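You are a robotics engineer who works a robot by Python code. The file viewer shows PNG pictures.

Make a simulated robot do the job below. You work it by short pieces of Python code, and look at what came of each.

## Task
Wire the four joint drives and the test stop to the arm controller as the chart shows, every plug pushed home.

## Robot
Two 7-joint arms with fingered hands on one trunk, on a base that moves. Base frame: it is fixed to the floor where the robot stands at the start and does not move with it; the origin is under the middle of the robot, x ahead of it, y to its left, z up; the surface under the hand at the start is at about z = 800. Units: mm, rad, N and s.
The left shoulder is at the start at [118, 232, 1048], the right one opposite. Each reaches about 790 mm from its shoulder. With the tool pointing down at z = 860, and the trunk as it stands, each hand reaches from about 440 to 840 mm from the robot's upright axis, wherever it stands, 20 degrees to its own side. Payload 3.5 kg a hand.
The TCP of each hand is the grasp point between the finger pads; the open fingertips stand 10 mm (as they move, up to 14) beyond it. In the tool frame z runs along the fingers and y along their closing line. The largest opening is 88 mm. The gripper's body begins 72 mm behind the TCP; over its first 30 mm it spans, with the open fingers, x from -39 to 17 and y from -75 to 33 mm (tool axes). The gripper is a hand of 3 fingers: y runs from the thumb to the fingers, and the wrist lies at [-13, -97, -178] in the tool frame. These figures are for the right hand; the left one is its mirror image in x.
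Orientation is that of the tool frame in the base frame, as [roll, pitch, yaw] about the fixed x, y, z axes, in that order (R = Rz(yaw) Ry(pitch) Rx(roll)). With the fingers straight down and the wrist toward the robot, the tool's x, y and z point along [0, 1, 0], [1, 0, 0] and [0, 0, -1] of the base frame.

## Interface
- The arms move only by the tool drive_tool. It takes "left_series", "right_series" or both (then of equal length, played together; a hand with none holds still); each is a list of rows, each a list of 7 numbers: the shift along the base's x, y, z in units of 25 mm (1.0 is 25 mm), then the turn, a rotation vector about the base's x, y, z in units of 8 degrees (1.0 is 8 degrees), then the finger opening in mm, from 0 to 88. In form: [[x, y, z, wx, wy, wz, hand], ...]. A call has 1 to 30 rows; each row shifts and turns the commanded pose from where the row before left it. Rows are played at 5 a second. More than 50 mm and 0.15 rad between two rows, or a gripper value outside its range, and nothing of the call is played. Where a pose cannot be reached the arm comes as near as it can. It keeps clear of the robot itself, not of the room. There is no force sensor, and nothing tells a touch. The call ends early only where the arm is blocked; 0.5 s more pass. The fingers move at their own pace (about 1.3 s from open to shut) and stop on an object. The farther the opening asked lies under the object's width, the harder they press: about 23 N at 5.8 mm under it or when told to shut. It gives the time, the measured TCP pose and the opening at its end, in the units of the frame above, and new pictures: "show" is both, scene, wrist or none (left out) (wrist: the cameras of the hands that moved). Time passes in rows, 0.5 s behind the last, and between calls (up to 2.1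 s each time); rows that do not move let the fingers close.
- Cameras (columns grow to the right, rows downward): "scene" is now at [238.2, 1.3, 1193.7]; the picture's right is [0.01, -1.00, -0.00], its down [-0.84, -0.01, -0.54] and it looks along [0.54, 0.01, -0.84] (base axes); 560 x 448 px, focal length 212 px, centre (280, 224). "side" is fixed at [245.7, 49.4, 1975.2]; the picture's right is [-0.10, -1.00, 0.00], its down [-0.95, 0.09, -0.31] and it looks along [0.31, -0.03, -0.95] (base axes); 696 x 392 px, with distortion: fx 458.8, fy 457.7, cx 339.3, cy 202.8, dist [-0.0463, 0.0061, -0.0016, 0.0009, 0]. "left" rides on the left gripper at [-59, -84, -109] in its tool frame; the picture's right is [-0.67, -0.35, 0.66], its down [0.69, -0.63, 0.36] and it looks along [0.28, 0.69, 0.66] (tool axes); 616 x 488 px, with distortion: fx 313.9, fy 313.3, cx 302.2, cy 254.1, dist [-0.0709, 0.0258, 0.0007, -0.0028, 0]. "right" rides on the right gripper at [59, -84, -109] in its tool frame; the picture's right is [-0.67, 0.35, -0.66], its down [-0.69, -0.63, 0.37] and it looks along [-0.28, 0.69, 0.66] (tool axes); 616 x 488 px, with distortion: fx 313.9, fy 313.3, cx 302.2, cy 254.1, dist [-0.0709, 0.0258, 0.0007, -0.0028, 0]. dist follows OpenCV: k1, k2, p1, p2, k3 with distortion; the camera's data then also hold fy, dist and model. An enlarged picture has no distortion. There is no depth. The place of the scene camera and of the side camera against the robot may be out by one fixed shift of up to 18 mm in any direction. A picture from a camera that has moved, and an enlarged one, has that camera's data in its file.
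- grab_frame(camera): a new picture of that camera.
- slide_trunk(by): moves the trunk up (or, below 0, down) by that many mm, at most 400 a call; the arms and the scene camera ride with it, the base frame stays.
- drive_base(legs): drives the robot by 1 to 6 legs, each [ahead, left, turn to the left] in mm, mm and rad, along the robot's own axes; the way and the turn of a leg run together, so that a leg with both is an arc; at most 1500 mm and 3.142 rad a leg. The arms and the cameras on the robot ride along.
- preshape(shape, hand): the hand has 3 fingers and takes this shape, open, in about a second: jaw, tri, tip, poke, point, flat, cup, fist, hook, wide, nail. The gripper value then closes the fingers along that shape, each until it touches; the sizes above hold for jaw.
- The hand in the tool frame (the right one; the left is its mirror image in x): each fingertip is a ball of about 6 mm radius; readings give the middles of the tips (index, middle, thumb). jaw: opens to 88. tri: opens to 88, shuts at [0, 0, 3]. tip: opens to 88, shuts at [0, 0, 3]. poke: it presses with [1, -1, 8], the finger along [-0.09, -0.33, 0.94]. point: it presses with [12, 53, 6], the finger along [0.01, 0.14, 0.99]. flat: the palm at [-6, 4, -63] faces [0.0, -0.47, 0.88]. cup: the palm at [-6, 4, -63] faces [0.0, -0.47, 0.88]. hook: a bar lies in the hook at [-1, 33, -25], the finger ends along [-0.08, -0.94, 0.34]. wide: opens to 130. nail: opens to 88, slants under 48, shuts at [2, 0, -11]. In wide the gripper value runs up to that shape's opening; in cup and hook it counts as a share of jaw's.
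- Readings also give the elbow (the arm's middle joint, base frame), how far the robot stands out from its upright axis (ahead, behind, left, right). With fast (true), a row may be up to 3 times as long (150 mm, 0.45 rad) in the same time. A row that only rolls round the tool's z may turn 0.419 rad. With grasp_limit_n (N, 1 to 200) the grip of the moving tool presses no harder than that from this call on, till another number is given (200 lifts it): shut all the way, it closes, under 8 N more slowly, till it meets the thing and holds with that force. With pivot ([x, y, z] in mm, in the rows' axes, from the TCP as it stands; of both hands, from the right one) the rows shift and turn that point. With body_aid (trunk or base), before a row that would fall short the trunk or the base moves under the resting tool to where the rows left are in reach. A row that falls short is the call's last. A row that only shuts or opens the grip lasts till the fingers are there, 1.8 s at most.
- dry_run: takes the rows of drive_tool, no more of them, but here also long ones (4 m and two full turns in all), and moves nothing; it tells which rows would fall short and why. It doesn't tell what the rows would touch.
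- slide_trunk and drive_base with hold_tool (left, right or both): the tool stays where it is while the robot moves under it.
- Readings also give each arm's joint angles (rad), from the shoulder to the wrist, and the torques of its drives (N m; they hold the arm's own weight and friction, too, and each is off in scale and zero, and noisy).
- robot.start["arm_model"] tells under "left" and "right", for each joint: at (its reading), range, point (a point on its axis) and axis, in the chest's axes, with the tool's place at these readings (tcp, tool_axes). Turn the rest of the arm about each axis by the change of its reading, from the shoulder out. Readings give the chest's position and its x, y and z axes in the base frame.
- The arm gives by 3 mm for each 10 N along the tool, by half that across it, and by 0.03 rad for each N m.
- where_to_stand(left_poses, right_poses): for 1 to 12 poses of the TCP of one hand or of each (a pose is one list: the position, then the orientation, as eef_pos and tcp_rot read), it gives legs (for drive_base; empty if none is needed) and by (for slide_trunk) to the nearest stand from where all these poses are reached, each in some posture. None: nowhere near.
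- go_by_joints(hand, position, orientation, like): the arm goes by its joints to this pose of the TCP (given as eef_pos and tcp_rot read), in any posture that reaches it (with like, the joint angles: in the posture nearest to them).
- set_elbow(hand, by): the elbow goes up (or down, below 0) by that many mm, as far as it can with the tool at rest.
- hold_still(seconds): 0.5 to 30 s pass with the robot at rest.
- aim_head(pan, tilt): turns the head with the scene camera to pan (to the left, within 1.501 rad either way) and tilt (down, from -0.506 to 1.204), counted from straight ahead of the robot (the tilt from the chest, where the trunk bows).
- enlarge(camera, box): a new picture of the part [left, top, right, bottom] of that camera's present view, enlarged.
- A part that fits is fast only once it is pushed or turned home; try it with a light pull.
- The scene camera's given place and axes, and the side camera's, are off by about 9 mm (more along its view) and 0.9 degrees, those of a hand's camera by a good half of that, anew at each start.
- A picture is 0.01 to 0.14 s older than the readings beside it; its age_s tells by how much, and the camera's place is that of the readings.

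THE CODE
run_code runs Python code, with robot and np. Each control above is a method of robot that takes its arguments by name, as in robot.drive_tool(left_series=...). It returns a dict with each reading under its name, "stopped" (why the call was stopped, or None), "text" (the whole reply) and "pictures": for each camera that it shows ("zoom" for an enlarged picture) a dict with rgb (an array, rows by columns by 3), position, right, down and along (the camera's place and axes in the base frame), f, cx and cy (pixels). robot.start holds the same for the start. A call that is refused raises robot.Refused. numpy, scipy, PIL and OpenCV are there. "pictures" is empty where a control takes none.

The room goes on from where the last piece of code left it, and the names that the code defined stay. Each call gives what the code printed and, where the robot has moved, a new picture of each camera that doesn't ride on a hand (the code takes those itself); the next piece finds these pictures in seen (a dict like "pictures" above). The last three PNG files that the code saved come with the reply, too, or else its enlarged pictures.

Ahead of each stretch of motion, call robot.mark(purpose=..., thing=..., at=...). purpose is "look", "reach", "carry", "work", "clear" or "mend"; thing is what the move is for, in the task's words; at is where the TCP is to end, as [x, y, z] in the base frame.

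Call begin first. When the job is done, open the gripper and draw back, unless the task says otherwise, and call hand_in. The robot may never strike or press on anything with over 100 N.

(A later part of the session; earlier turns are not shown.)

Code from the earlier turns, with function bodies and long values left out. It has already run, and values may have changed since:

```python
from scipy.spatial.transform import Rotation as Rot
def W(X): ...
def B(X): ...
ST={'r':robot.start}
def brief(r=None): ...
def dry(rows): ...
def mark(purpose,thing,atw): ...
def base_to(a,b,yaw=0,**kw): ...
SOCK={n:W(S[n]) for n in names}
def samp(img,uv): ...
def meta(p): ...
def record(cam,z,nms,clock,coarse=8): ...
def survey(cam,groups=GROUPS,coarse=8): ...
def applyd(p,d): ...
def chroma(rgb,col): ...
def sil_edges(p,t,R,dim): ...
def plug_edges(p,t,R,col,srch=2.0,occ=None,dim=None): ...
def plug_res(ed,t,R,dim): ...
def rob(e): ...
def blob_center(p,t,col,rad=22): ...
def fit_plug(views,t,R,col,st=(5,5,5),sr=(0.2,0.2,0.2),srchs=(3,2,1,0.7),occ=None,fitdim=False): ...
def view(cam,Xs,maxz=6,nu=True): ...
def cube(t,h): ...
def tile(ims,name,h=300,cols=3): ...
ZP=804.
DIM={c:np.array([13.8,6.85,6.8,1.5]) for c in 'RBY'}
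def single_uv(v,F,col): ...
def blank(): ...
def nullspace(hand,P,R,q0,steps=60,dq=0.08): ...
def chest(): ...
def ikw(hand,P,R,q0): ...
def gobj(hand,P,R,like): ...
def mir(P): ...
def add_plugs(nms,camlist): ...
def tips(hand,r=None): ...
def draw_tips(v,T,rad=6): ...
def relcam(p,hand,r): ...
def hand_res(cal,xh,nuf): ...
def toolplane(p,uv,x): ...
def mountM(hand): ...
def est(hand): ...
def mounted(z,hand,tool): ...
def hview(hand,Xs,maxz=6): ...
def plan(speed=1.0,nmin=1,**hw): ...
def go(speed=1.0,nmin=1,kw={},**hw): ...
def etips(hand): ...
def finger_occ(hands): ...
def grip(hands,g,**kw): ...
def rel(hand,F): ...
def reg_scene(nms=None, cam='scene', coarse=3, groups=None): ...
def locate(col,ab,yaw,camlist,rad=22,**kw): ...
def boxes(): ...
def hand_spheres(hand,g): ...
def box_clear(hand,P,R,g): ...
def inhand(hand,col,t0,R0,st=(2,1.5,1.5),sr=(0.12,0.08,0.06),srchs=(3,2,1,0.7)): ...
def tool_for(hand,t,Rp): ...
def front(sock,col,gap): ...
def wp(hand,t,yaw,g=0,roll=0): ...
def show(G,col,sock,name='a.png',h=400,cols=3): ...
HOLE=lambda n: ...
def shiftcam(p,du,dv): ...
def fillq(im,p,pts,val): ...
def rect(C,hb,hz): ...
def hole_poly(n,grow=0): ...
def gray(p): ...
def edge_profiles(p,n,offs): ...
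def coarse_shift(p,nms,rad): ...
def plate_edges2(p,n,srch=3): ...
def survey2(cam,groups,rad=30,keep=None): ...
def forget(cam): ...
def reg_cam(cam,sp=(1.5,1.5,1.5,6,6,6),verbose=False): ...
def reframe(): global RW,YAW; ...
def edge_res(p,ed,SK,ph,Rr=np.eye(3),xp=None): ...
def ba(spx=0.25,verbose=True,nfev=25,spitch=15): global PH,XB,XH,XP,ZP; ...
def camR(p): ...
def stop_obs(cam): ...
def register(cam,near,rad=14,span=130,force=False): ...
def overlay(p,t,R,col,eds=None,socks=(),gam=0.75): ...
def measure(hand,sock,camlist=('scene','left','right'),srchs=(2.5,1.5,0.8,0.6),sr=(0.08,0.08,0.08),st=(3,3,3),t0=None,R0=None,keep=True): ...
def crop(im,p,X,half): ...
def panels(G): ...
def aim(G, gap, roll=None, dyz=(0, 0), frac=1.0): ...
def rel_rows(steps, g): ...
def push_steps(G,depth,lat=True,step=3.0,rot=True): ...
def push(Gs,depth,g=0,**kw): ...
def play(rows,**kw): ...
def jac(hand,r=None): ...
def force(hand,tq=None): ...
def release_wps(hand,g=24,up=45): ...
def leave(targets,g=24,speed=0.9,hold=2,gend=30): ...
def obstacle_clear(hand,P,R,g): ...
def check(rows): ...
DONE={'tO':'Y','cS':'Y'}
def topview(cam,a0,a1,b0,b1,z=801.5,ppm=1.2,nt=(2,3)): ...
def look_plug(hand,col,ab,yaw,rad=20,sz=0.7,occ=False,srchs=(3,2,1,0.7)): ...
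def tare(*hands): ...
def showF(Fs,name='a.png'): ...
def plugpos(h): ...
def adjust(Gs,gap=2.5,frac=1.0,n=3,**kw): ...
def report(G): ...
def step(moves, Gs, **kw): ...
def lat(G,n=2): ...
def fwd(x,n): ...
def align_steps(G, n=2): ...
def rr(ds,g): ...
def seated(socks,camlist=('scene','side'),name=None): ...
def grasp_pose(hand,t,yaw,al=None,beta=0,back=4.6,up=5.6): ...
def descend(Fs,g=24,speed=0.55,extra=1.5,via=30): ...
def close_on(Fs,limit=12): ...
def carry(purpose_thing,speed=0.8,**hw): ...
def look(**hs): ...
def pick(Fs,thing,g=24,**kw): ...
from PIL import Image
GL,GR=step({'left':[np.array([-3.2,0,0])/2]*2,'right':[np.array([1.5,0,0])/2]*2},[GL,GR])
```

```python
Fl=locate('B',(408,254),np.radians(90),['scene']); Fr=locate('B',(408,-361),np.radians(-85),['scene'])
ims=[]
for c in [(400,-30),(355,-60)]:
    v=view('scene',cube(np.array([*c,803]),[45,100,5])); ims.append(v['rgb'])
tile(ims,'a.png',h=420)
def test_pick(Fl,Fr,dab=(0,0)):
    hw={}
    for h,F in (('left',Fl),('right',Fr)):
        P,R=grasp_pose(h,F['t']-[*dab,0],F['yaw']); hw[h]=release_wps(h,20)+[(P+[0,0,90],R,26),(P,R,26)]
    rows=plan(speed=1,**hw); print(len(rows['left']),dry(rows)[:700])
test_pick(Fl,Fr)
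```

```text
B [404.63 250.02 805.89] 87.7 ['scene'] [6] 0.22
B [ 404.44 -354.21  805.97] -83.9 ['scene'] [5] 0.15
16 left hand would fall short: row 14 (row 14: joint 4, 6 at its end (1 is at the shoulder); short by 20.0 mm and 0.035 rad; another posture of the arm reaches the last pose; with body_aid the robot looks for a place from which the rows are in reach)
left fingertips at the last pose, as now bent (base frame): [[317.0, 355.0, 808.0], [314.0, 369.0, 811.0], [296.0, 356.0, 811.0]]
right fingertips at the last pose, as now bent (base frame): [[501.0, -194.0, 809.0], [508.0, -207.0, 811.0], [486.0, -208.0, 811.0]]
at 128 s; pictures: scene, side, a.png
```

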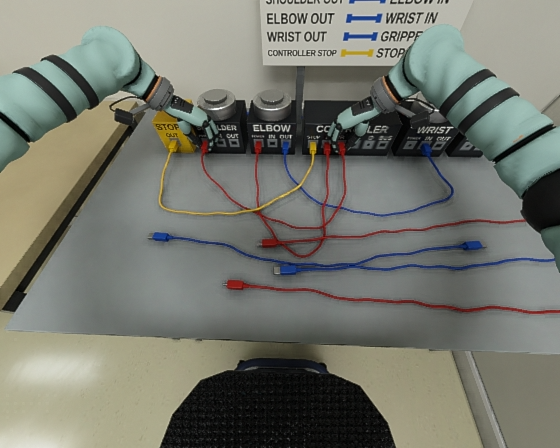

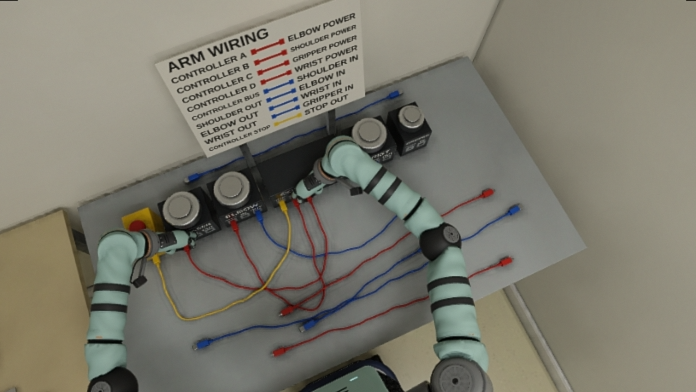

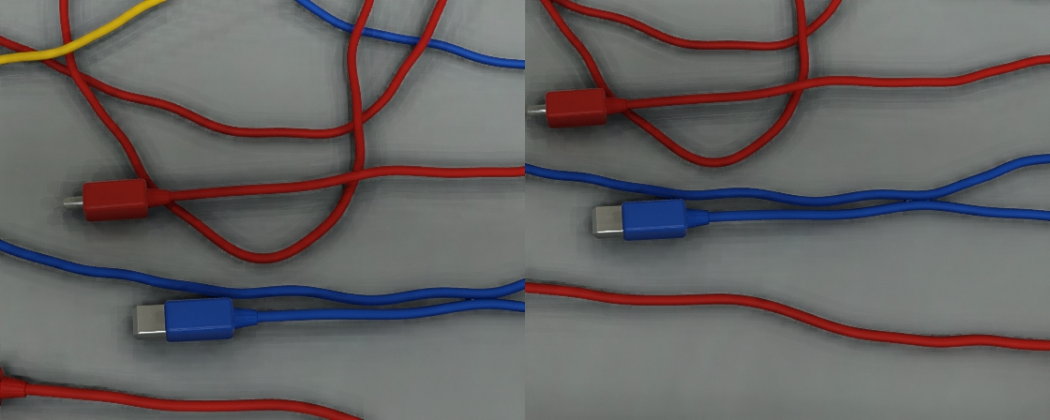

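```python
def basepos():
    x,y,h=ST['r']['robot x, y, heading']; return W([x,y,0])[:2]
def test_at(ab,seqL,seqR,verbose=False):
    d=np.r_[np.array(ab)-basepos(),0]; rows={}
    for h,seq in (('left',seqL),('right',seqR)):
        P,R=est(h); rs=[]
        for (Pn,Rn) in seq:
            Pn=Pn-d; w=Rot.from_matrix(Rn@R.T).as_rotvec()
            rs.append([*(B(Pn-P)/25),*(B(w)/np.radians(8)),20.]); P,R=Pn,Rn
        rows[h]=[[float(x) for x in r] for r in rs]
    t=dry(rows); return ' | '.join(l[:170] for l in t.split('\n') if 'fingertips' not in l)
def seq(h,ab,yaw,sock):
    P,R=grasp_pose(h,np.array([*ab,ZP]),np.radians(yaw)); P2,R2=grasp_pose(h,SOCK[sock]-[6,0,0],0)
    return [(P+[0,0,90],R),(P,R),(P+[0,0,90],R),(P2+[-40,0,30],R2),(P2,R2)]
for ab in [(-70,-4),(-90,-4),(-90,-50),(-120,-50),(-150,-50),(-120,-100),(-120,-150)]:
    print(ab,test_at(ab,seq('left',(405,250),88,'sI'),seq('right',(404,-354),-84,'cU')))
print('R3')
for ab in [(-90,-150),(-120,-150),(-120,-200),(-150,-200),(-150,-250),(-180,-230)]:
    print(ab,test_at(ab,seq('left',(397,35),92,'cC'),seq('right',(464,-574),-90,'gP')))
print('R4')
for ab in [(-150,-200),(-180,-200),(-210,-200),(-240,-200),(-270,-200)]:
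    print(ab,test_at(ab,seq('left',(312,90),90,'cD'),seq('right',(282,-520),-90,'wP')))
```

```text
(-70, -4) left hand would fall short: row 5 (row 5: the arm is stretched; short by 6.0 mm and 0.0 rad; the last pose is in reach with the trunk moved by -50.0 mm; with body_aid the | right hand would fall short: row 5 (row 5: the arm is stretched; short by 10.0 mm and 0.0 rad; the last pose is in reach with the trunk moved by -50.0 mm; with body_aid t
(-90, -4) left hand would fall short: row 5 (row 5: the arm is stretched; short by 30.0 mm and 0.0 rad; the last pose is in reach with the trunk moved by -50.0 mm; with body_aid th | right hand would fall short: row 5 (row 5: the arm is stretched; short by 34.0 mm and 0.0 rad; the last pose is in reach with the trunk moved by -50.0 mm; with body_aid t
(-90, -50) left hand would fall short: row 5 (row 5: the arm is stretched; short by 35.0 mm and 0.0 rad; the last pose is in reach with the trunk moved by -100.0 mm; with body_aid t | right hand would fall short: row 5 (row 5: the arm is stretched; short by 27.0 mm and 0.0 rad; the last pose is in reach with the trunk moved by -50.0 mm; with body_aid t
(-120, -50) left hand would fall short: row 4, 5 (row 4: the arm is stretched; short by 12.0 mm and 0.07 rad; no clear posture reaches the last pose from here; it does with the base  | right hand would fall short: row 4, 5 (row 4: the arm is stretched; short by 9.0 mm and 0.052 rad; no clear posture reaches the last pose from here; it does with the base
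(-150, -50) left hand would fall short: row 4, 5 (row 4: the arm is stretched; short by 31.0 mm and 0.209 rad; no clear posture reaches the last pose from here; it does with the base | right hand would fall short: row 4, 5 (row 4: the arm is stretched; short by 29.0 mm and 0.175 rad; no clear posture reaches the last pose from here; it does with the bas
(-120, -100) left hand would fall short: row 4, 5 (row 4: the arm is stretched; short by 18.0 mm and 0.122 rad; no clear posture reaches the last pose from here; it does with the base | right hand would fall short: row 4, 5 (row 4: the arm is stretched; short by 7.0 mm and 0.035 rad; no clear posture reaches the last pose from here; it does with the base
(-120, -150) left hand would fall short: row 4, 5 (row 4: the arm is stretched; short by 26.0 mm and 0.175 rad; no clear posture reaches the last pose from here; it does with the base | right hand would fall short: row 4, 5 (row 4: the arm is stretched; short by 8.0 mm and 0.035 rad; no clear posture reaches the last pose from here; it does with the base
R3
(-90, -150) left hand would fall short: row 4, 5 (row 4: the arm is stretched; short by 4.0 mm and 0.017 rad; the last pose is in reach with the trunk moved by -100.0 mm; with body_a | right hand would fall short: row 5 (row 5: the arm is stretched; short by 47.0 mm and 0.0 rad; the last pose is in reach with the trunk moved by -100.0 mm; with body_aid 
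(-120, -150) left hand would fall short: row 4, 5 (row 4: the arm is stretched; short by 25.0 mm and 0.14 rad; no clear posture reaches the last pose from here; it does with the base  | right hand would fall short: row 4, 5 (row 4: the arm is stretched; short by 22.0 mm and 0.157 rad; no clear posture reaches the last pose from here; it does with the bas
(-120, -200) left hand would fall short: row 4, 5 (row 4: the arm is stretched; short by 18.0 mm and 0.087 rad; no clear posture reaches the last pose from here; it does with the base | right hand would fall short: row 4, 5 (row 4: the arm is stretched; short by 13.0 mm and 0.087 rad; no clear posture reaches the last pose from here; it does with the bas
(-150, -200) left hand would fall short: row 4, 5 (row 4: the arm is stretched; short by 39.0 mm and 0.209 rad; no clear posture reaches the last pose from here; it does with the base | right hand would fall short: row 4, 5 (row 4: the arm is stretched; short by 36.0 mm and 0.262 rad; no clear posture reaches the last pose from here; it does with the bas
(-150, -250) left hand would fall short: row 4, 5 (row 4: the arm is stretched; short by 35.0 mm and 0.192 rad; no clear posture reaches the last pose from here; it does with the base | right hand would fall short: row 4, 5 (row 4: the arm is stretched; short by 30.0 mm and 0.227 rad; no clear posture reaches the last pose from here; it does with the bas
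(-180, -230) left hand would fall short: row 4, 5 (row 4: the arm is stretched; short by 60.0 mm and 0.332 rad; no clear posture reaches the last pose from here; it does with the base | right hand would fall short: row 4, 5 (row 4: the arm is stretched; short by 52.0 mm and 0.401 rad; no clear posture reaches the last pose from here; it does with the bas
R4
(-150, -200) left hand would fall short: row 4, 5 (row 4: the arm is stretched; short by 50.0 mm and 0.192 rad; no clear posture reaches the last pose from here; it does with the base | right hand would fall short: row 4, 5 (row 4: the arm is stretched; short by 33.0 mm and 0.122 rad; no clear posture reaches the last pose from here; it does with the bas
(-180, -200) left hand would fall short: row 4, 5 (row 4: the arm is stretched; short by 74.0 mm and 0.279 rad; no clear posture reaches the last pose from here; it does with the base | right hand would fall short: row 4, 5 (row 4: the arm is stretched; short by 58.0 mm and 0.227 rad; no clear posture reaches the last pose from here; it does with the bas
(-210, -200) left hand would fall short: row 4, 5 (row 4: the arm is stretched; short by 102.0 mm and 0.367 rad; no clear posture reaches the last pose from here; it does with the bas | right hand would fall short: row 4, 5 (row 4: the arm is stretched; short by 82.0 mm and 0.314 rad; no clear posture reaches the last pose from here; it does with the bas
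(-240, -200) left hand would fall short: row 4, 5 (row 4: the arm is stretched; short by 128.0 mm and 0.506 rad; no clear posture reaches the last pose from here; it does with the bas | right hand would fall short: row 4, 5 (row 4: the arm is stretched; short by 107.0 mm and 0.419 rad; no clear posture reaches the last pose from here; it does with the ba
(-270, -200) left hand would fall short: row 4, 5 (row 4: the arm is stretched; short by 157.0 mm and 0.611 rad; no clear posture reaches the last pose from here; it does with the bas | right hand would fall short: row 4, 5 (row 4: the arm is stretched; short by 136.0 mm and 0.541 rad; no clear posture reaches the last pose from here; it does with the ba
at 128 s; pictures: scene, side
```

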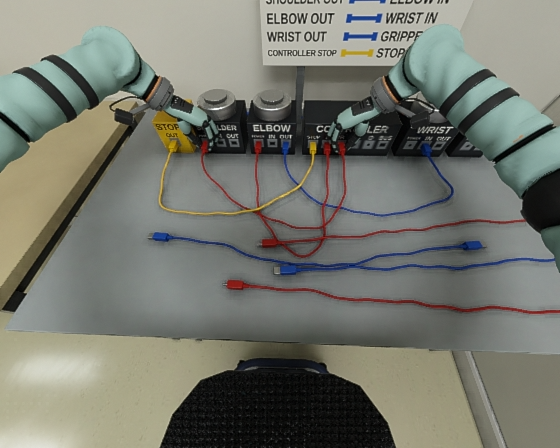

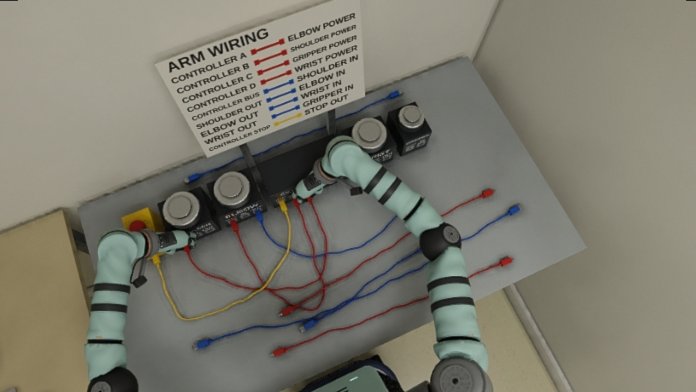

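```python
import re
def short(t): 
    if 'every row' in t: return 'OK'
    return '; '.join(re.sub(r' hand would fall short','',s.split(';')[0])+' '+' '.join(re.findall(r'short by ([\d.]+) mm and ([\d.]+)',s)[0]) for s in t.split(' | ') if 'short by' in s) or t
for ab in [(-24,-60),(-24,-120),(-24,-170),(-45,-4),(-45,-50),(-45,-100),(-45,-150),(-55,-50),(-55,-100)]:
    print(ab,short(test_at(ab,seq('left',(405,250),88,'sI'),seq('right',(404,-354),-84,'cU'))))
print('R3')
for ab in [(-24,-150),(-24,-200),(-24,-250),(-45,-150),(-45,-200),(-45,-250),(-55,-250),(-45,-280)]:
    print(ab,short(test_at(ab,seq('left',(397,35),92,'cC'),seq('right',(464,-574),-90,'gP'))))
print('R4 pick')
for ab in [(-90,-200),(-120,-200),(-150,-200),(-180,-200),(-120,-250),(-150,-250)]:
    print(ab,short(test_at(ab,seq('left',(312,90),90,'cD')[:3],seq('right',(282,-520),-90,'wP')[:3])))
print('B3 pick')
for ab in [(-60,-200),(-90,-200),(-120,-200),(-150,-200),(-90,-250),(-120,-250),(-120,-150),(-120,-100)]:
    print(ab,short(test_at(ab,seq('left',(341,-2),90,'cD')[:3],seq('right',(394,-614),-90,'wP')[:3])))
```

```text
(-24, -60) right: row 4, 5 (row 4: joint 1, 2 at its end (1 is at the shoulder) 42.0 0.262
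(-24, -120) right: row 1, 2, 3 (row 1: joint 4 at its end (1 is at the shoulder) 17.0 0.087
(-24, -170) right: row 1, 2, 3 (row 1: joint 4 at its end (1 is at the shoulder) 15.0 0.087
(-45, -4) OK
(-45, -50) OK
(-45, -100) OK
(-45, -150) left: row 5 (row 5: the arm is stretched 7.0 0.0
(-55, -50) OK
(-55, -100) OK
R3
(-24, -150) left: row 1, 2, 3 (row 1: joint 4, 6 at its end (1 is at the shoulder) 8.0 0.052
(-24, -200) left: row 1, 2, 3 (row 1: joint 4, 6 at its end (1 is at the shoulder) 16.0 0.087
(-24, -250) left: row 1, 2, 3 (row 1: joint 4 at its end (1 is at the shoulder) 21.0 0.122
(-45, -150) OK
(-45, -200) OK
(-45, -250) OK
(-55, -250) OK
(-45, -280) OK
R4 pick
(-90, -200) left: row 1, 2, 3 (row 1: joint 4 at its end (1 is at the shoulder) 40.0 0.227; right: row 1, 2, 3 (row 1: joint 2, 4 at its end (1 is at the shoulder) 55.0 0.244
(-120, -200) left: row 2 (row 2: joint 4 at its end (1 is at the shoulder) 67.0 0.0
(-150, -200) OK
(-180, -200) OK
(-120, -250) right: row 1, 2, 3 (row 1: joint 4 at its end (1 is at the shoulder) 44.0 0.227
(-150, -250) right: row 1, 2, 3 (row 1: joint 4 at its end (1 is at the shoulder) 8.0 0.035
B3 pick
(-60, -200) left: row 1, 2, 3 (row 1: joint 4 at its end (1 is at the shoulder) 46.0 0.262
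(-90, -200) left: row 1, 2, 3 (row 1: joint 4 at its end (1 is at the shoulder) 9.0 0.052
(-120, -200) OK
(-150, -200) OK
(-90, -250) left: row 1, 2, 3 (row 1: joint 4 at its end (1 is at the shoulder) 17.0 0.105
(-120, -250) OK
(-120, -150) OK
(-120, -100) OK
at 128 s; pictures: scene, side
```

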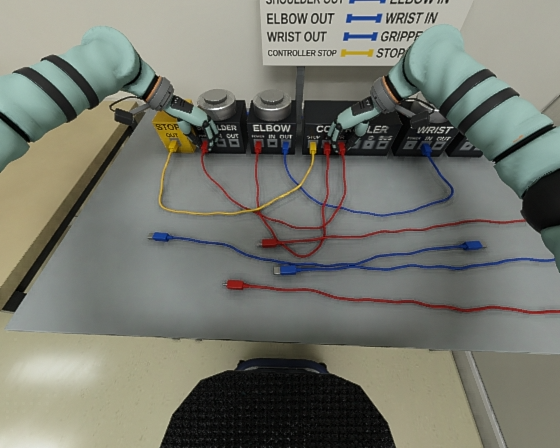

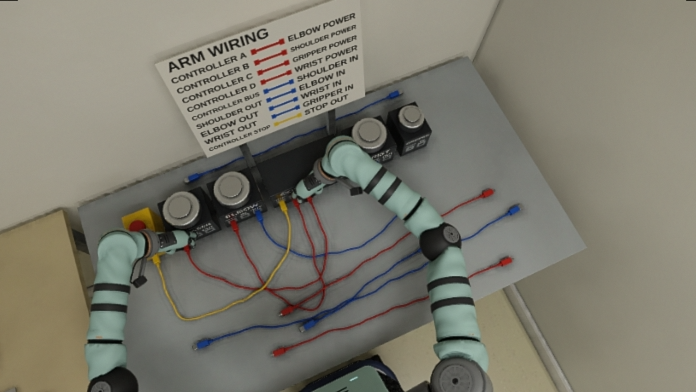

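```python
tgt=np.array([-47,-50.]); d=np.r_[tgt-basepos(),0]
hov={}
for h,F in (('left',Fl),('right',Fr)):
    P,R=grasp_pose(h,F['t'],F['yaw']); hov[h]=[(P+[0,0,90]-d,R,26)]
rows=leave(hov,g={'left':21,'right':18}); txt=dry(rows); print(len(rows['left']),txt.split('\n')[0],check(rows))
assert 'short' not in txt
mark('clear','red cable CONTROLLER B - SHOULDER POWER',hov['left'][0][0]); play(rows)
mark('reach','blue cable for CONTROLLER BUS - SHOULDER IN',hov['left'][0][0]+d); base_to(*tgt); brief()
seated(['sP','cB','cA'],('scene',),'b.png')
Fl=look_plug('left','B',Fl['t'],Fl['yaw']); Fr=look_plug('right','B',Fr['t'],Fr['yaw']); showF([Fl,Fr])
```

```text
16 every row is in reach {'left': (np.float64(-6.0), 0), 'right': (np.float64(4.4), 0), 'hands': 253, 'span': 595}
read-cmd {'left': [2.6, 1.4, -0.8], 'right': [-0.5, 2.0, -1.8]}
left [408.19 235.2  901.8 ] g 23.1 q [ 1.7   1.78 -1.31  2.48  1.54 -1.42  1.57] elb [ 150.08  469.83 1124.6 ]
right [ 399.85 -355.29  902.2 ] g 26.3 q [ 1.11  1.91 -0.73  2.46  1.57 -1.27  1.37] elb [ 108.49 -563.83 1126.8 ]
base [-48.64 -46.29] -0.37 t 134.2 stopped None
sP gap 1.58 +- 0.36 [-0.11 -0.03] [ 1.43 -1.04 -0.48] [6] 0.24
cB gap 1.04 +- 0.48 [-0.44  0.04] [-1.05 -0.32  1.95] [5] 0.38
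cA gap 0.61 +- 0.51 [ 1.11 -0.05] [-1.09  0.08 -2.45] [5] 0.47
left B [404.59 249.71 806.07] 87.5 [5] 0.24 sd [0.22 0.26 0.54] hand off [ 3.43 -9.39 89.97]
right B [ 405.84 -353.69  806.69] -83.5 [6] 0.34 sd [0.26 0.18 0.51] hand off [-7.43 -6.62 89.3 ]
at 134 s; pictures: scene, side, b.png, a.png
```

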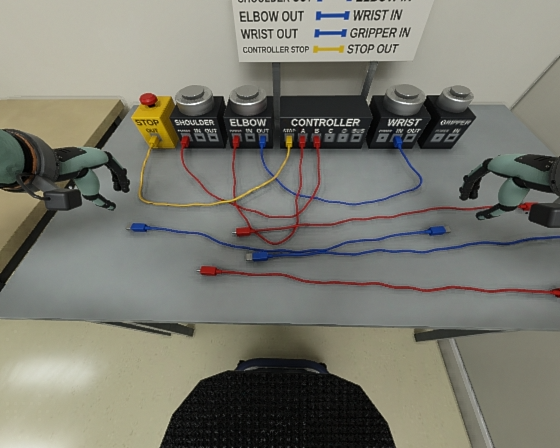

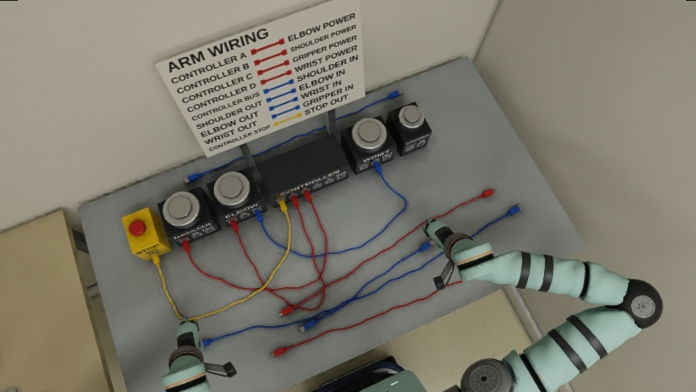

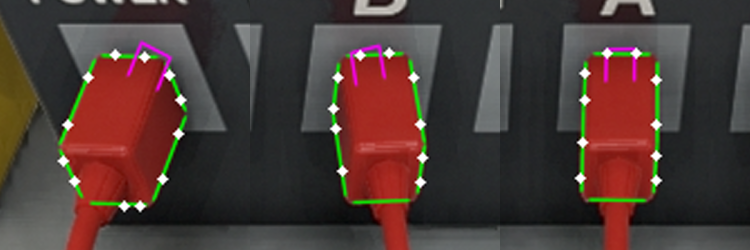

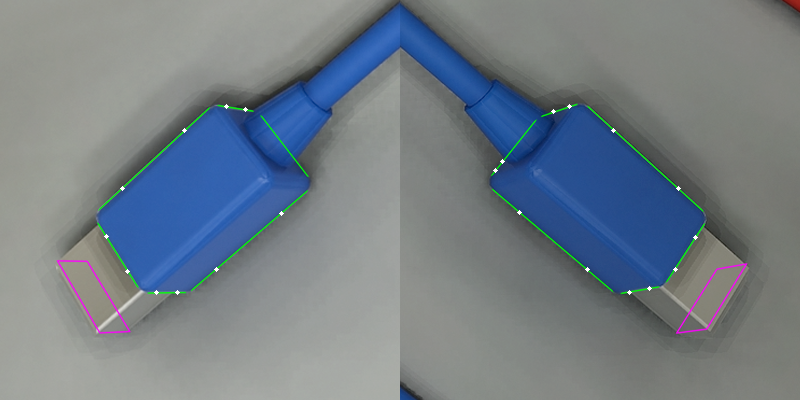

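```python
ims=[]
for n in ['sP','eP','cA','cB']:
    for c in ['scene','side','left','right']:
        v=view(c,cube(SOCK[n]-[8,0,0],[20,14,14]))
        if v is not None: ims.append(crop(v['rgb'],v,SOCK[n]-[8,0,0],24)); print(n,c)
tile(ims,'a.png',h=300,cols=4)
seated(['tO','sP','eP','eO','cS','cA','cB','wI'],('scene','side'))
```

```text
sP scene
sP side
sP left
eP scene
eP side
eP left
cA scene
cA side
cB scene
cB side
tO gap 0.64 +- 0.16 [0.09 0.03] [ 0.81 -0.12 -0.5 ] [4, 5] 0.18
sP gap 1.16 +- 0.17 [ 0.2  -0.26] [ 1.81 -0.8  -0.4 ] [6, 5] 0.44
eP gap 0.29 +- 0.19 [-0.02  0.07] [ 3.39 -0.27  0.31] [6, 5] 0.36
eO gap 0.71 +- 0.19 [0.86 0.  ] [ 0.73 -0.23 -2.  ] [5, 5] 0.38
cS gap 0.79 +- 0.19 [0.52 0.03] [ 0.44 -0.1  -0.37] [7, 5] 0.4
cA gap 0.76 +- 0.19 [1.13 0.01] [-0.89 -0.18 -2.64] [5, 5] 0.38
cB gap 0.81 +- 0.19 [-0.56 -0.03] [-1.74 -0.17  1.7 ] [5, 5] 0.51
wI gap 0.83 +- 0.16 [ 0.66 -0.18] [ 1.95 -0.87 -1.5 ] [6, 5] 0.29
at 134 s; pictures: a.png
```

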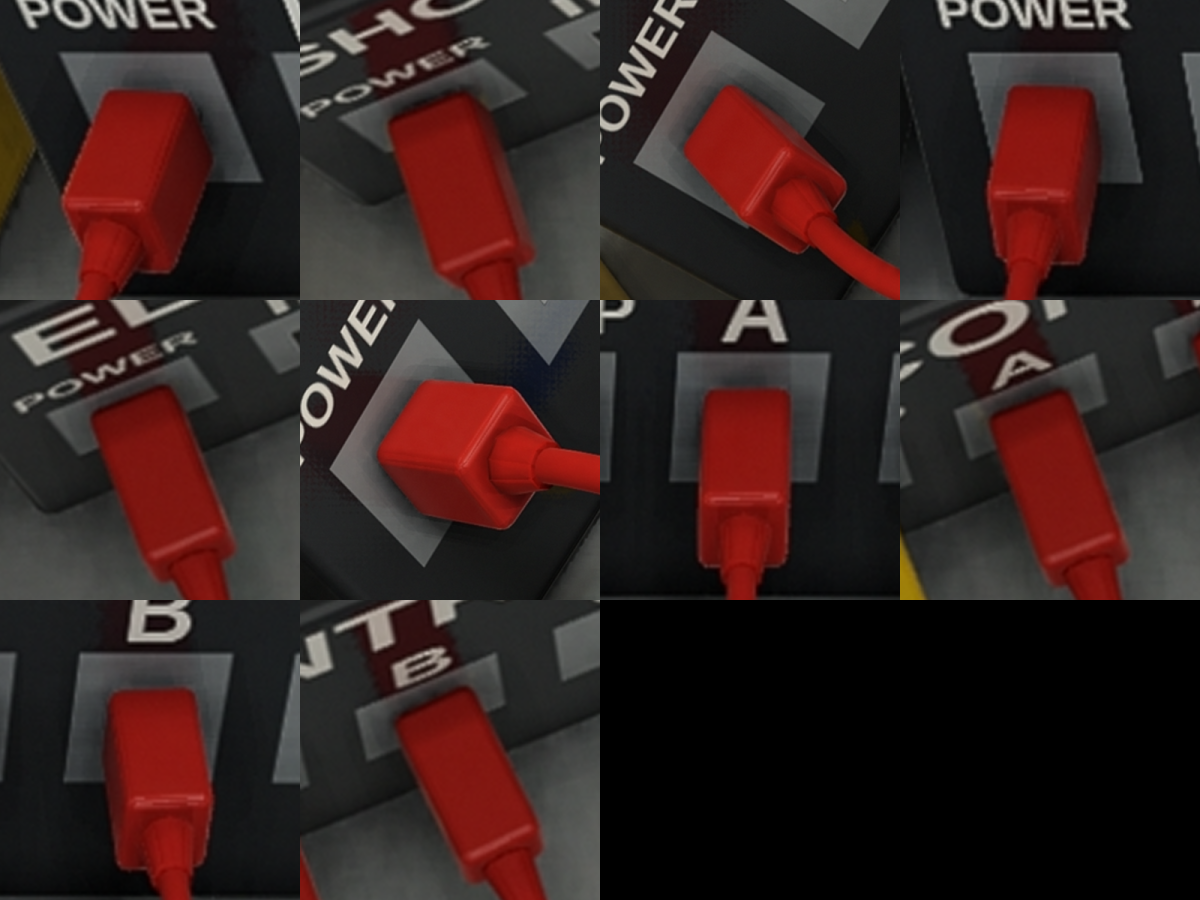

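```python
F2=pick({'left':Fl,'right':Fr},'blue cable for CONTROLLER BUS - SHOULDER IN',g=26)
```

```text
every row is in reach {'left': (np.float64(212.5), 1), 'right': (np.float64(212.6), 4), 'hands': 413, 'span': 594}
read-cmd {'left': [-15.0, -55.0, -2.2], 'right': [-27.1, -52.1, -3.2]}
left B [405.19 249.16 806.34] 87.9 [5] 0.25 sd [0.33 0.29 0.43] hand off [ 0.83 -0.68  0.46]
right B [ 405.27 -354.29  805.86] -83.5 [4] 0.27 sd [0.47 0.26 0.55] hand off [ 1.75 -0.41  0.56]
read-cmd {'left': [-14.3, -53.8, -1.6], 'right': [-28.5, -50.8, -1.2]}
left in hand [3.52 0.35 5.92] roll,pitch,yaw [ 0.61 -0.55 -1.87] [4] 0.4 sd [0.49 0.36 0.65] [1.87 1.77 1.41]
   g 11.5 force [-0.34 -0.12  0.18] tips on plug [[-8.7, -10.8, 1.4], [5.9, -11.3, 3.7], [-4.4, 11.6, 3.1]]
right in hand [-5.23  0.47  7.49] roll,pitch,yaw [-1.24 -0.05  0.76] [4] 0.34 sd [0.55 0.29 0.62] [2.   1.75 1.57]
   g 10.6 force [-0.32 -0.23  0.54] tips on plug [[-11.0, 10.3, 3.5], [4.4, 10.5, 5.8], [-6.1, -11.7, 4.4]]
at 138 s; pictures: scene, side, a.png
```

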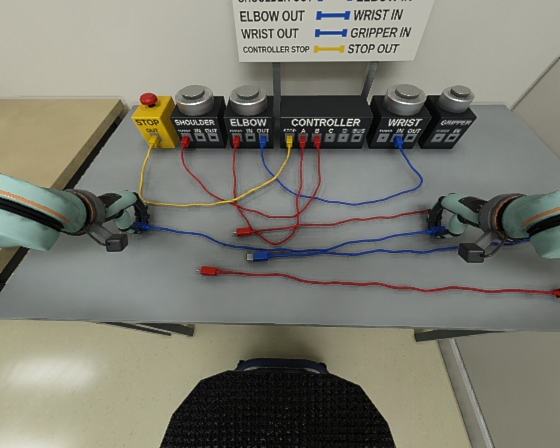

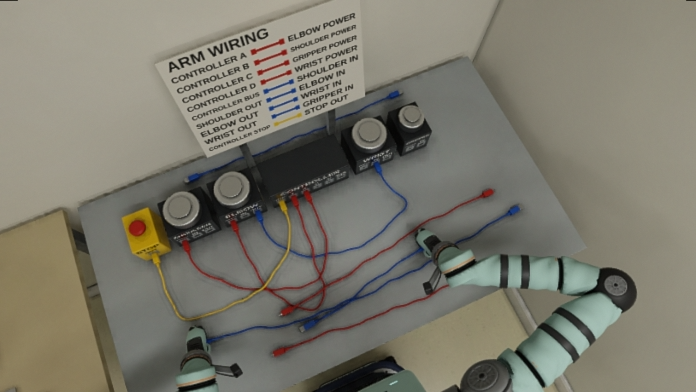

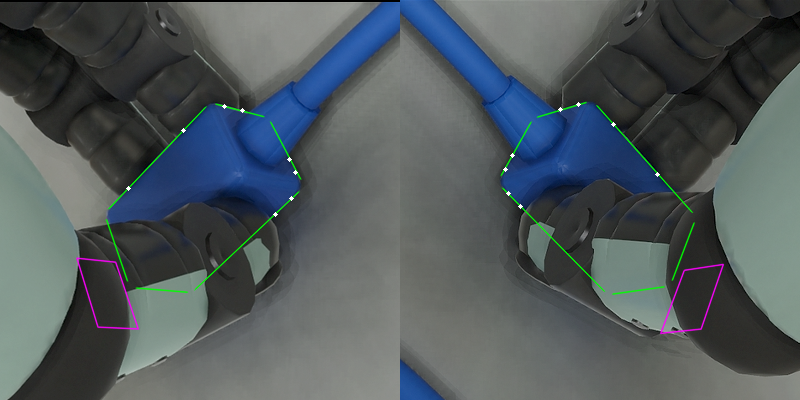

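```python
def plug_clear(hand,P,R,g,skip=()):
    H=hand_spheres(hand,g); X=H[:,:3]@R.T+P; out={}
    for n,col in DONE.items():
        if n in skip: continue
        c=SOCK[n]-[14.3,0,0]; hs=np.array(HS[col]) if 'HS' in globals() else np.array([14,8,6.5])
        d=(np.linalg.norm(np.maximum(0,np.abs(X-c)-hs),axis=1)-H[:,3]).min()
        if d<15: out[n]=round(float(d),1)
    return out
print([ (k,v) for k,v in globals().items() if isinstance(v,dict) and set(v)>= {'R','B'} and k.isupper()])
for h,s in (('left','sI'),('right','cU')):
    P,R,_=wp(h,SOCK[s]-[14.3,0,0],0)
    print(h,[plug_clear(h,P,R,g) for g in (11,17,21)])
pl,pr=plugpos('left'),plugpos('right')
tl=front('sI','B',6); tr_=front('cU','B',6)
Lw=[wp('left',pl+[3,-5,45],87), wp('left',np.array([450,235,930]),82), wp('left',np.array([540,215,925]),55), wp('left',tl+[-34,5,36],12), wp('left',tl+[-10,0,3],0), wp('left',tl,0)]
Rw=[wp('right',pr+[3,5,45],-83), wp('right',np.array([450,-332,930]),-80), wp('right',np.array([540,-295,925]),-55), wp('right',tr_+[-34,-12,36],-12), wp('right',tr_+[-10,0,3],0), wp('right',tr_,0)]
rows=plan(speed=0.8,left=Lw,right=Rw); print(len(rows['left']),dry(rows).split('\n')[0],check(rows))
```

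```text
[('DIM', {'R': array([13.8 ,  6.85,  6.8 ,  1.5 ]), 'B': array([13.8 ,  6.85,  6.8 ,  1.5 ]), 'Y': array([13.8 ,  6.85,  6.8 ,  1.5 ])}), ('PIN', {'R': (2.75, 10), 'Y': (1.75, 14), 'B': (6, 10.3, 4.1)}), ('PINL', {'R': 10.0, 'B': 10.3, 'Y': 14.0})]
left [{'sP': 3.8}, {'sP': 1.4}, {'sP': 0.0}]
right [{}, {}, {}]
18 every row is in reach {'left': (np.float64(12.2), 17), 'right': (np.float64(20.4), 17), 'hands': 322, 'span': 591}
at 138 s; pictures: scene, side
```

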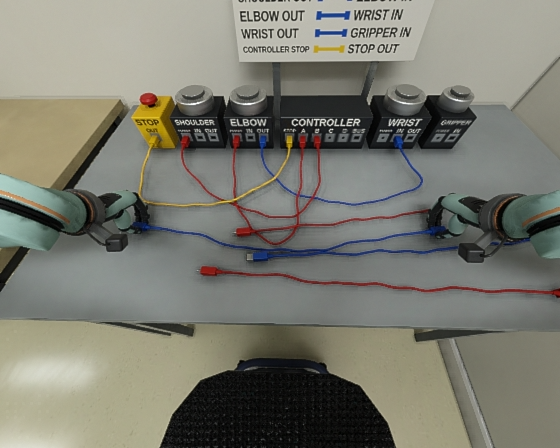

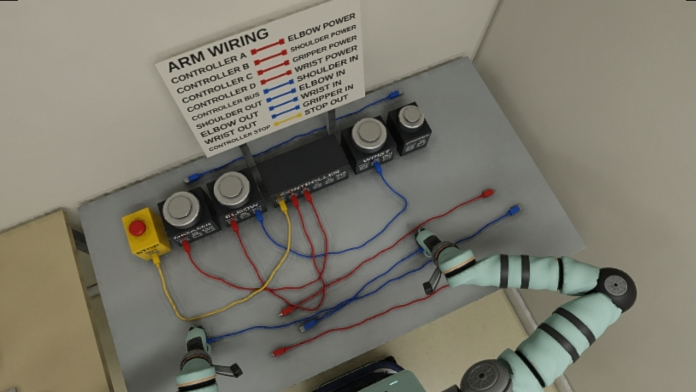

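```python
HS={c:DIM[c][:3] for c in DIM}
Lw[3]=wp('left',tl+[-34,0,36],12)
carry('blue cable CONTROLLER BUS - SHOULDER IN',left=Lw,right=Rw)
GL,GR=look(left='sI',right='cU')
```

```text
18 every row is in reach {'left': (np.float64(12.2), 17), 'right': (np.float64(20.4), 17), 'hands': 322, 'span': 591}
read-cmd {'left': [-16.5, -55.6, -1.0], 'right': [-29.3, -50.3, -1.9]}
left q [ 1.54  0.95 -1.05  0.98  2.49 -1.51 -0.86]
right q [ 1.41  0.79 -0.67  1.    2.22 -1.69 -0.7 ]
left sI tip-socket [-7.79 -1.32  0.11] +- [0.1  0.26 0.28] rpy [ 2.78 -0.82 -0.04] +- [1.23 0.59 0.51] n [5, 4, 3] rms 0.28
   in hand [3.88 0.2  5.98] [ 3.48 -1.89 -2.1 ] tool [624.42 169.98 840.25] vs read [ 0.07  0.35 -0.88] [('scene', ['tO', 'sP', 'sI', 'sO', 'eP']), ('left', ['sP', 'sI', 'sO']), ('right', ['sP', 'sI', 'sO', 'eP'])]
   F [0. 0. 0.] g 12.2 tips on plug [[-8.9, -10.5, 3.2], [5.4, -10.2, 4.6], [-4.7, 11.5, 2.6]]
right cU tip-socket [-7.48 -2.69  0.9 ] +- [0.1  0.32 0.25] rpy [-0.53 -2.97 -2.4 ] +- [1.12 0.55 0.6 ] n [5, 3, 4] rms 0.32
   in hand [-4.28 -0.6   6.68] [-1.56 -3.03 -1.45] tool [ 624.23 -230.99  840.7 ] vs read [ 0.44 -1.01 -0.35] [('scene', ['tO', 'sP', 'sI', 'sO', 'eP', 'cB', 'cC', 'cD', 'cU', 'wP', 'wI']), ('left', ['sP', 'sI', 'sO', 'cB', 'cC', 'cD', 'cU', 'wP']), ('right', ['sP', 'sI', 'sO', 'eP', 'cU'])]
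   F [0. 0. 0.] g 8.7 tips on plug [[-10.2, 9.9, 3.3], [3.8, 10.3, 4.7], [-5.3, -11.1, 2.9]]
at 143 s; pictures: scene, side, a.png
```

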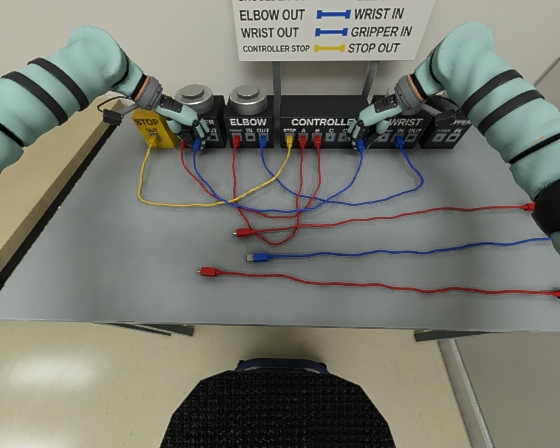

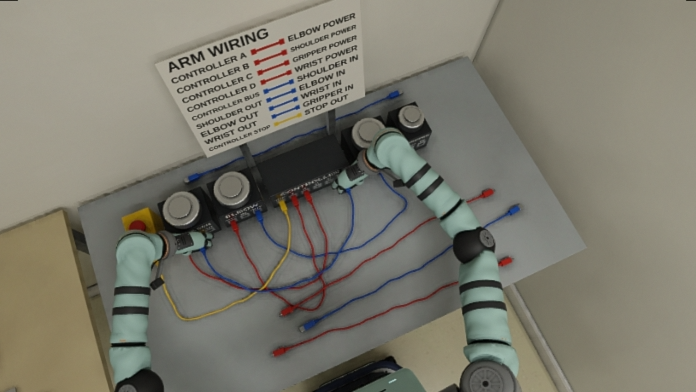

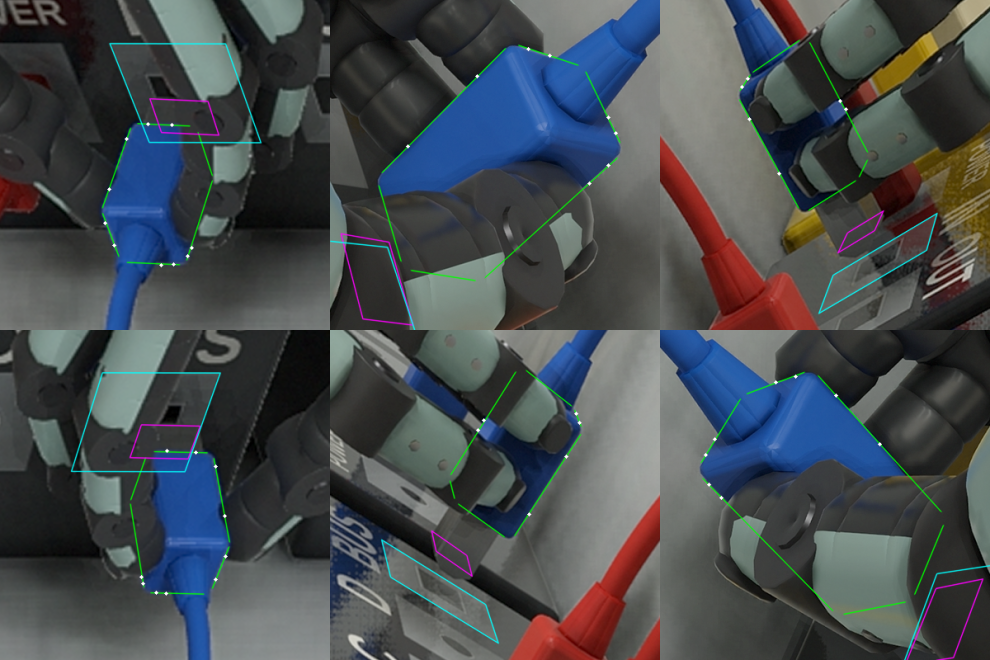

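```python
GL,GR=adjust([GL,GR],gap=2.2)
seated(['cB','cA','cS'],('left',)); seated(['eP','eO'],('right',))
```

```text
read-cmd {'left': [-15.5, -54.9, -1.0], 'right': [-28.7, -50.6, -1.8]}
left sI tip-socket [-2.84  2.16  0.55] +- [0.1  0.28 0.26] rpy [-0.93 -0.19  1.27] +- [1.42 0.56 0.54] n [5, 4, 2] rms 0.31
   in hand [ 3.24 -0.08  6.18] [ 2.46 -1.95 -0.72] tool [630.08 172.92 841.28] vs read [-0.87  1.08 -0.12] [('scene', ['tO', 'sP', 'sI', 'sO', 'eP']), ('left', ['sP', 'sO']), ('right', ['sP', 'sI', 'sO', 'eP'])]
   asked [5.67 1.56 0.29] tool miss [-0.02  1.38  0.74] F [ 1.71 -0.44 -1.02] g 11.7 tips on plug [[-8.5, -10.6, 3.3], [5.0, -11.2, 3.9], [-4.4, 10.6, 3.7]]
right cU tip-socket [-2.36 -1.87 -0.65] +- [0.11 0.33 0.24] rpy [ 0.05  0.47 -4.29] +- [1.38 0.5  0.61] n [5, 3, 4] rms 0.32
   in hand [-4.19 -0.66  6.47] [-1.46 -2.8  -5.94] tool [ 629.8  -229.58  840.68] vs read [-0.17 -0.81 -1.02] [('scene', ['tO', 'sP', 'sI', 'sO', 'eP', 'cB', 'cC', 'cD', 'cU', 'wP', 'wI']), ('left', ['sP', 'sO', 'cB', 'cC', 'cD', 'cU', 'wP']), ('right', ['sP', 'sI', 'sO', 'eP', 'cD', 'cU'])]
   asked [5.53 1.41 0.62] tool miss [ 0.03 -0.01 -0.64] F [ 2.93  0.13 -0.81] g 9.3 tips on plug [[-9.8, 10.1, 3.3], [3.8, 11.5, 3.9], [-4.3, -11.4, 4.1]]
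cB gap 0.78 +- 0.13 [ 0.12 -0.21] [-1.15 -0.52  0.28] [4] 0.28
cA gap 0.52 +- 0.16 [ 0.24 -0.21] [-2.65 -0.12 -2.54] [4] 0.53
cS gap 0.46 +- 0.13 [ 0.43 -0.35] [-2.83 -0.56 -1.73] [5] 0.34
eP gap 0.18 +- 0.11 [-0.01  0.06] [4.23 0.19 0.99] [5] 0.2
eO gap 0.73 +- 0.11 [-0.1  -0.05] [ 2.47 -0.37 -0.28] [5] 0.18
at 144 s; pictures: scene, side, a.png
```

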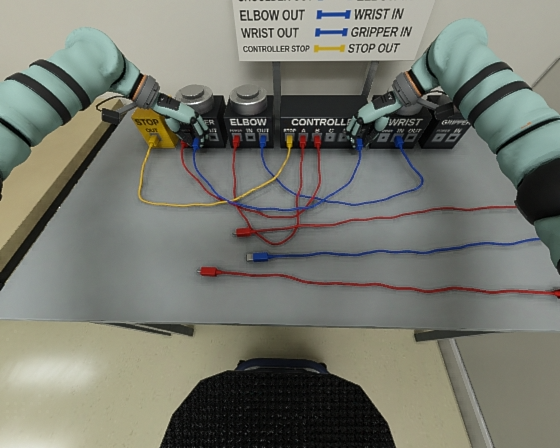

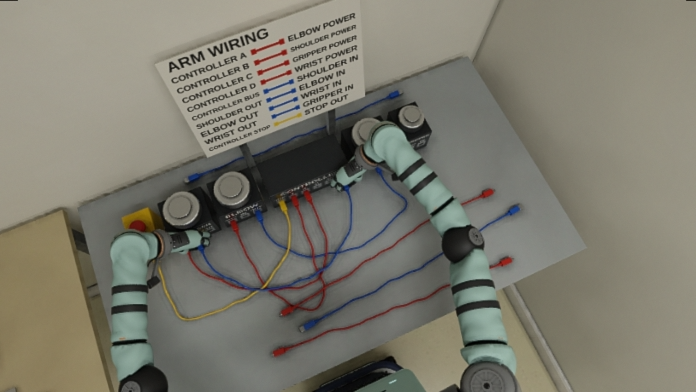

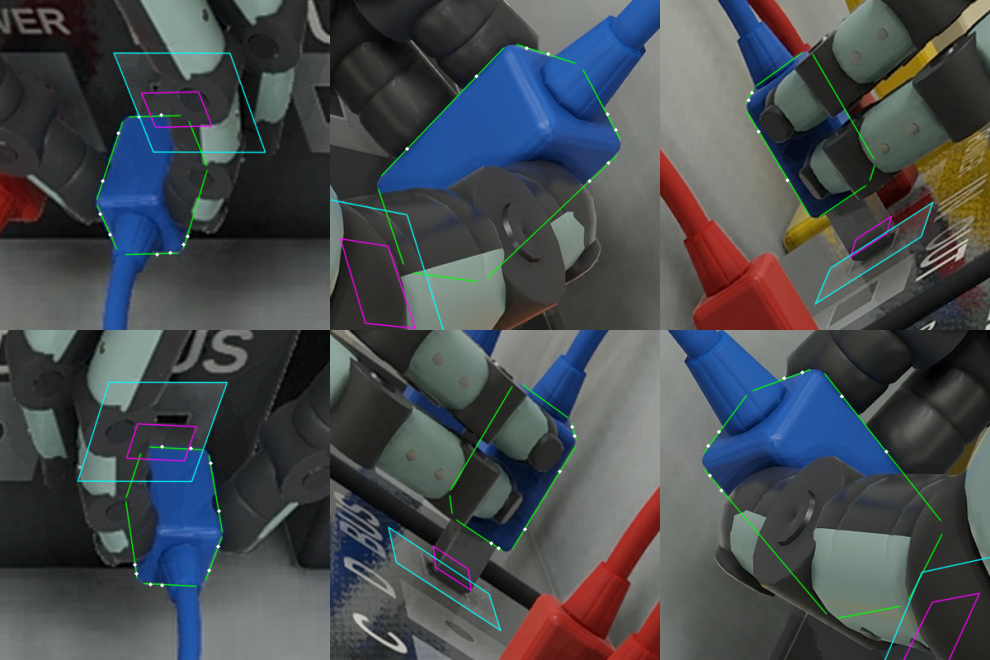

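```python
GL,GR=adjust([GL,GR],gap=1.8,frac={'left':0.6,'right':0.7},n=2)
```

```text
read-cmd {'left': [-15.8, -54.4, 0.1], 'right': [-28.2, -50.7, -1.5]}
left sI tip-socket [-0.96  0.06  0.18] +- [0.1  0.28 0.26] rpy [-1.38  0.75  0.86] +- [1.42 0.57 0.54] n [5, 4, 2] rms 0.36
   in hand [ 3.26 -0.2   6.23] [ 1.6  -1.02 -0.55] tool [631.93 170.88 841.36] vs read [ 0.19  0.32 -0.65] [('scene', ['tO', 'sP', 'sI', 'sO', 'eP']), ('left', ['sP', 'sI', 'sO']), ('right', ['sP', 'sI', 'sO', 'eP'])]
   asked [ 1.05 -1.84 -0.5 ] tool miss [ 0.81 -0.2   0.58] F [ 0.43 -0.16 -0.56] g 11.7 tips on plug [[-8.6, -10.7, 3.0], [4.9, -11.4, 3.9], [-4.4, 10.5, 3.8]]
right cU tip-socket [-2.37 -1.82 -0.72] +- [0.14 0.33 0.25] rpy [-1.8   2.03 -5.42] +- [1.47 0.52 0.61] n [5, 2, 4] rms 0.41
   in hand [-3.26 -0.38  6.8 ] [-3.05 -0.96 -9.96] tool [ 630.73 -229.47  841.6 ] vs read [-0.15 -0.91 -0.93] [('scene', ['tO', 'sP', 'sI', 'sO', 'eP', 'cB', 'cC', 'cD', 'cU', 'wP', 'wI']), ('left', ['sP', 'sI', 'sO', 'cB', 'cC', 'cD', 'cU', 'wP']), ('right', ['sP', 'sI', 'sO', 'eP', 'cU'])]
   asked [0.45 0.36 0.49] tool miss [ 0.48 -0.25  0.44] F [ 5.18 -0.66 -1.53] g 9.3 tips on plug [[-9.3, 9.6, 2.9], [3.5, 11.9, 5.6], [-4.5, -10.8, 3.7]]
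at 145 s; pictures: scene, side, a.png
```

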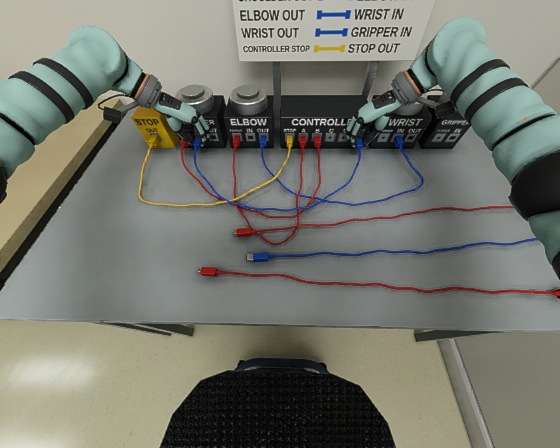

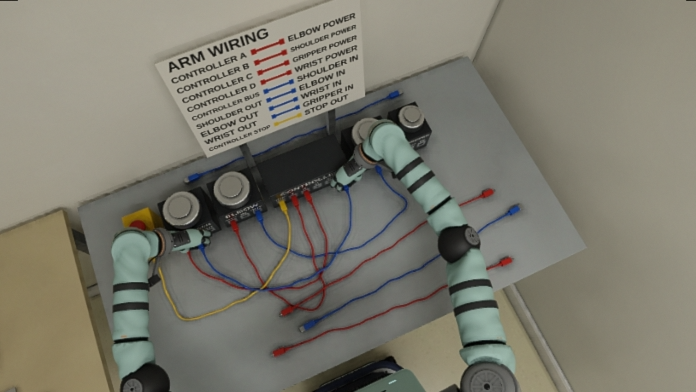

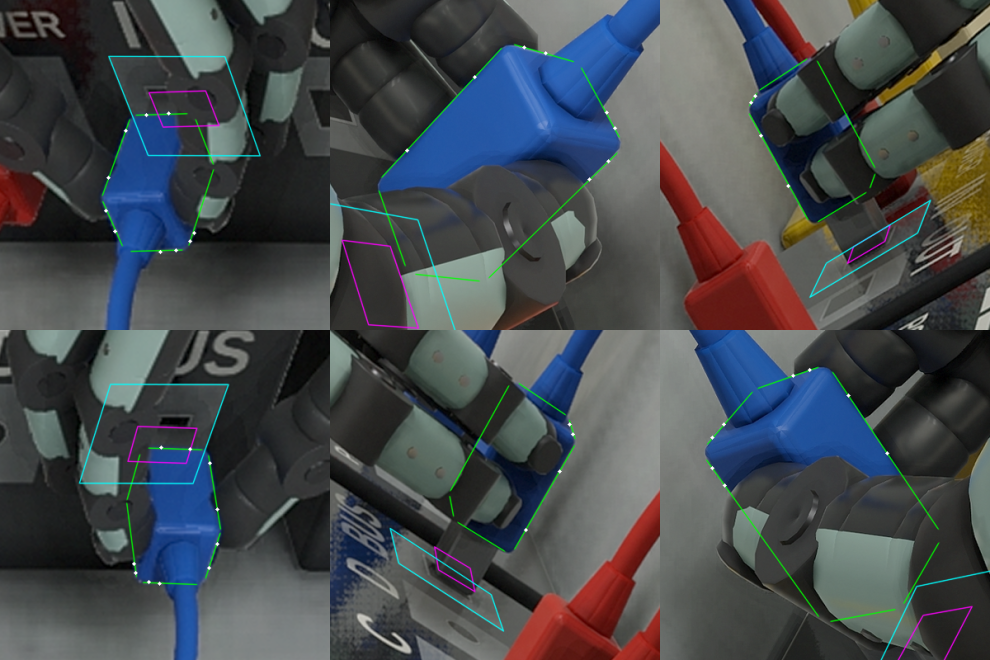

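```python
ims=[]
for c,s in (('left','cU'),('scene','cU'),('side','cU'),('right','sI'),('scene','sI')):
    v=view(c,cube(SOCK[s]-[6,0,0],[16,14,14]))
    if v is not None: ims.append(crop(v['rgb'],v,SOCK[s]-[4,0,0],17))
tile(ims,'a.png',h=420,cols=3)
print({k:SOCK[k] for k in SOCK})
```

```text
{'cS': array([661.01, -59.38, 834.94]), 'cA': array([661.01, -93.4 , 834.94]), 'cB': array([ 661.01, -127.61,  834.94]), 'cC': array([ 661.01, -161.7 ,  834.94]), 'cD': array([ 661.01, -195.81,  834.94]), 'cU': array([ 661.01, -229.88,  834.94]), 'wP': array([ 661.01, -296.05,  834.95]), 'wI': array([ 661.01, -330.3 ,  834.95]), 'wO': array([ 661.01, -364.46,  834.95]), 'gP': array([ 661.01, -433.74,  834.94]), 'gI': array([ 661.01, -467.89,  834.94]), 'tO': array([661.04, 286.4 , 834.96]), 'sP': array([661.  , 205.32, 834.95]), 'sI': array([661.  , 171.18, 834.95]), 'sO': array([661.  , 137.09, 834.95]), 'eP': array([661.01,  75.06, 834.93]), 'eI': array([661.01,  40.9 , 834.93]), 'eO': array([661.01,   6.79, 834.93])}
at 145 s; pictures: a.png
```

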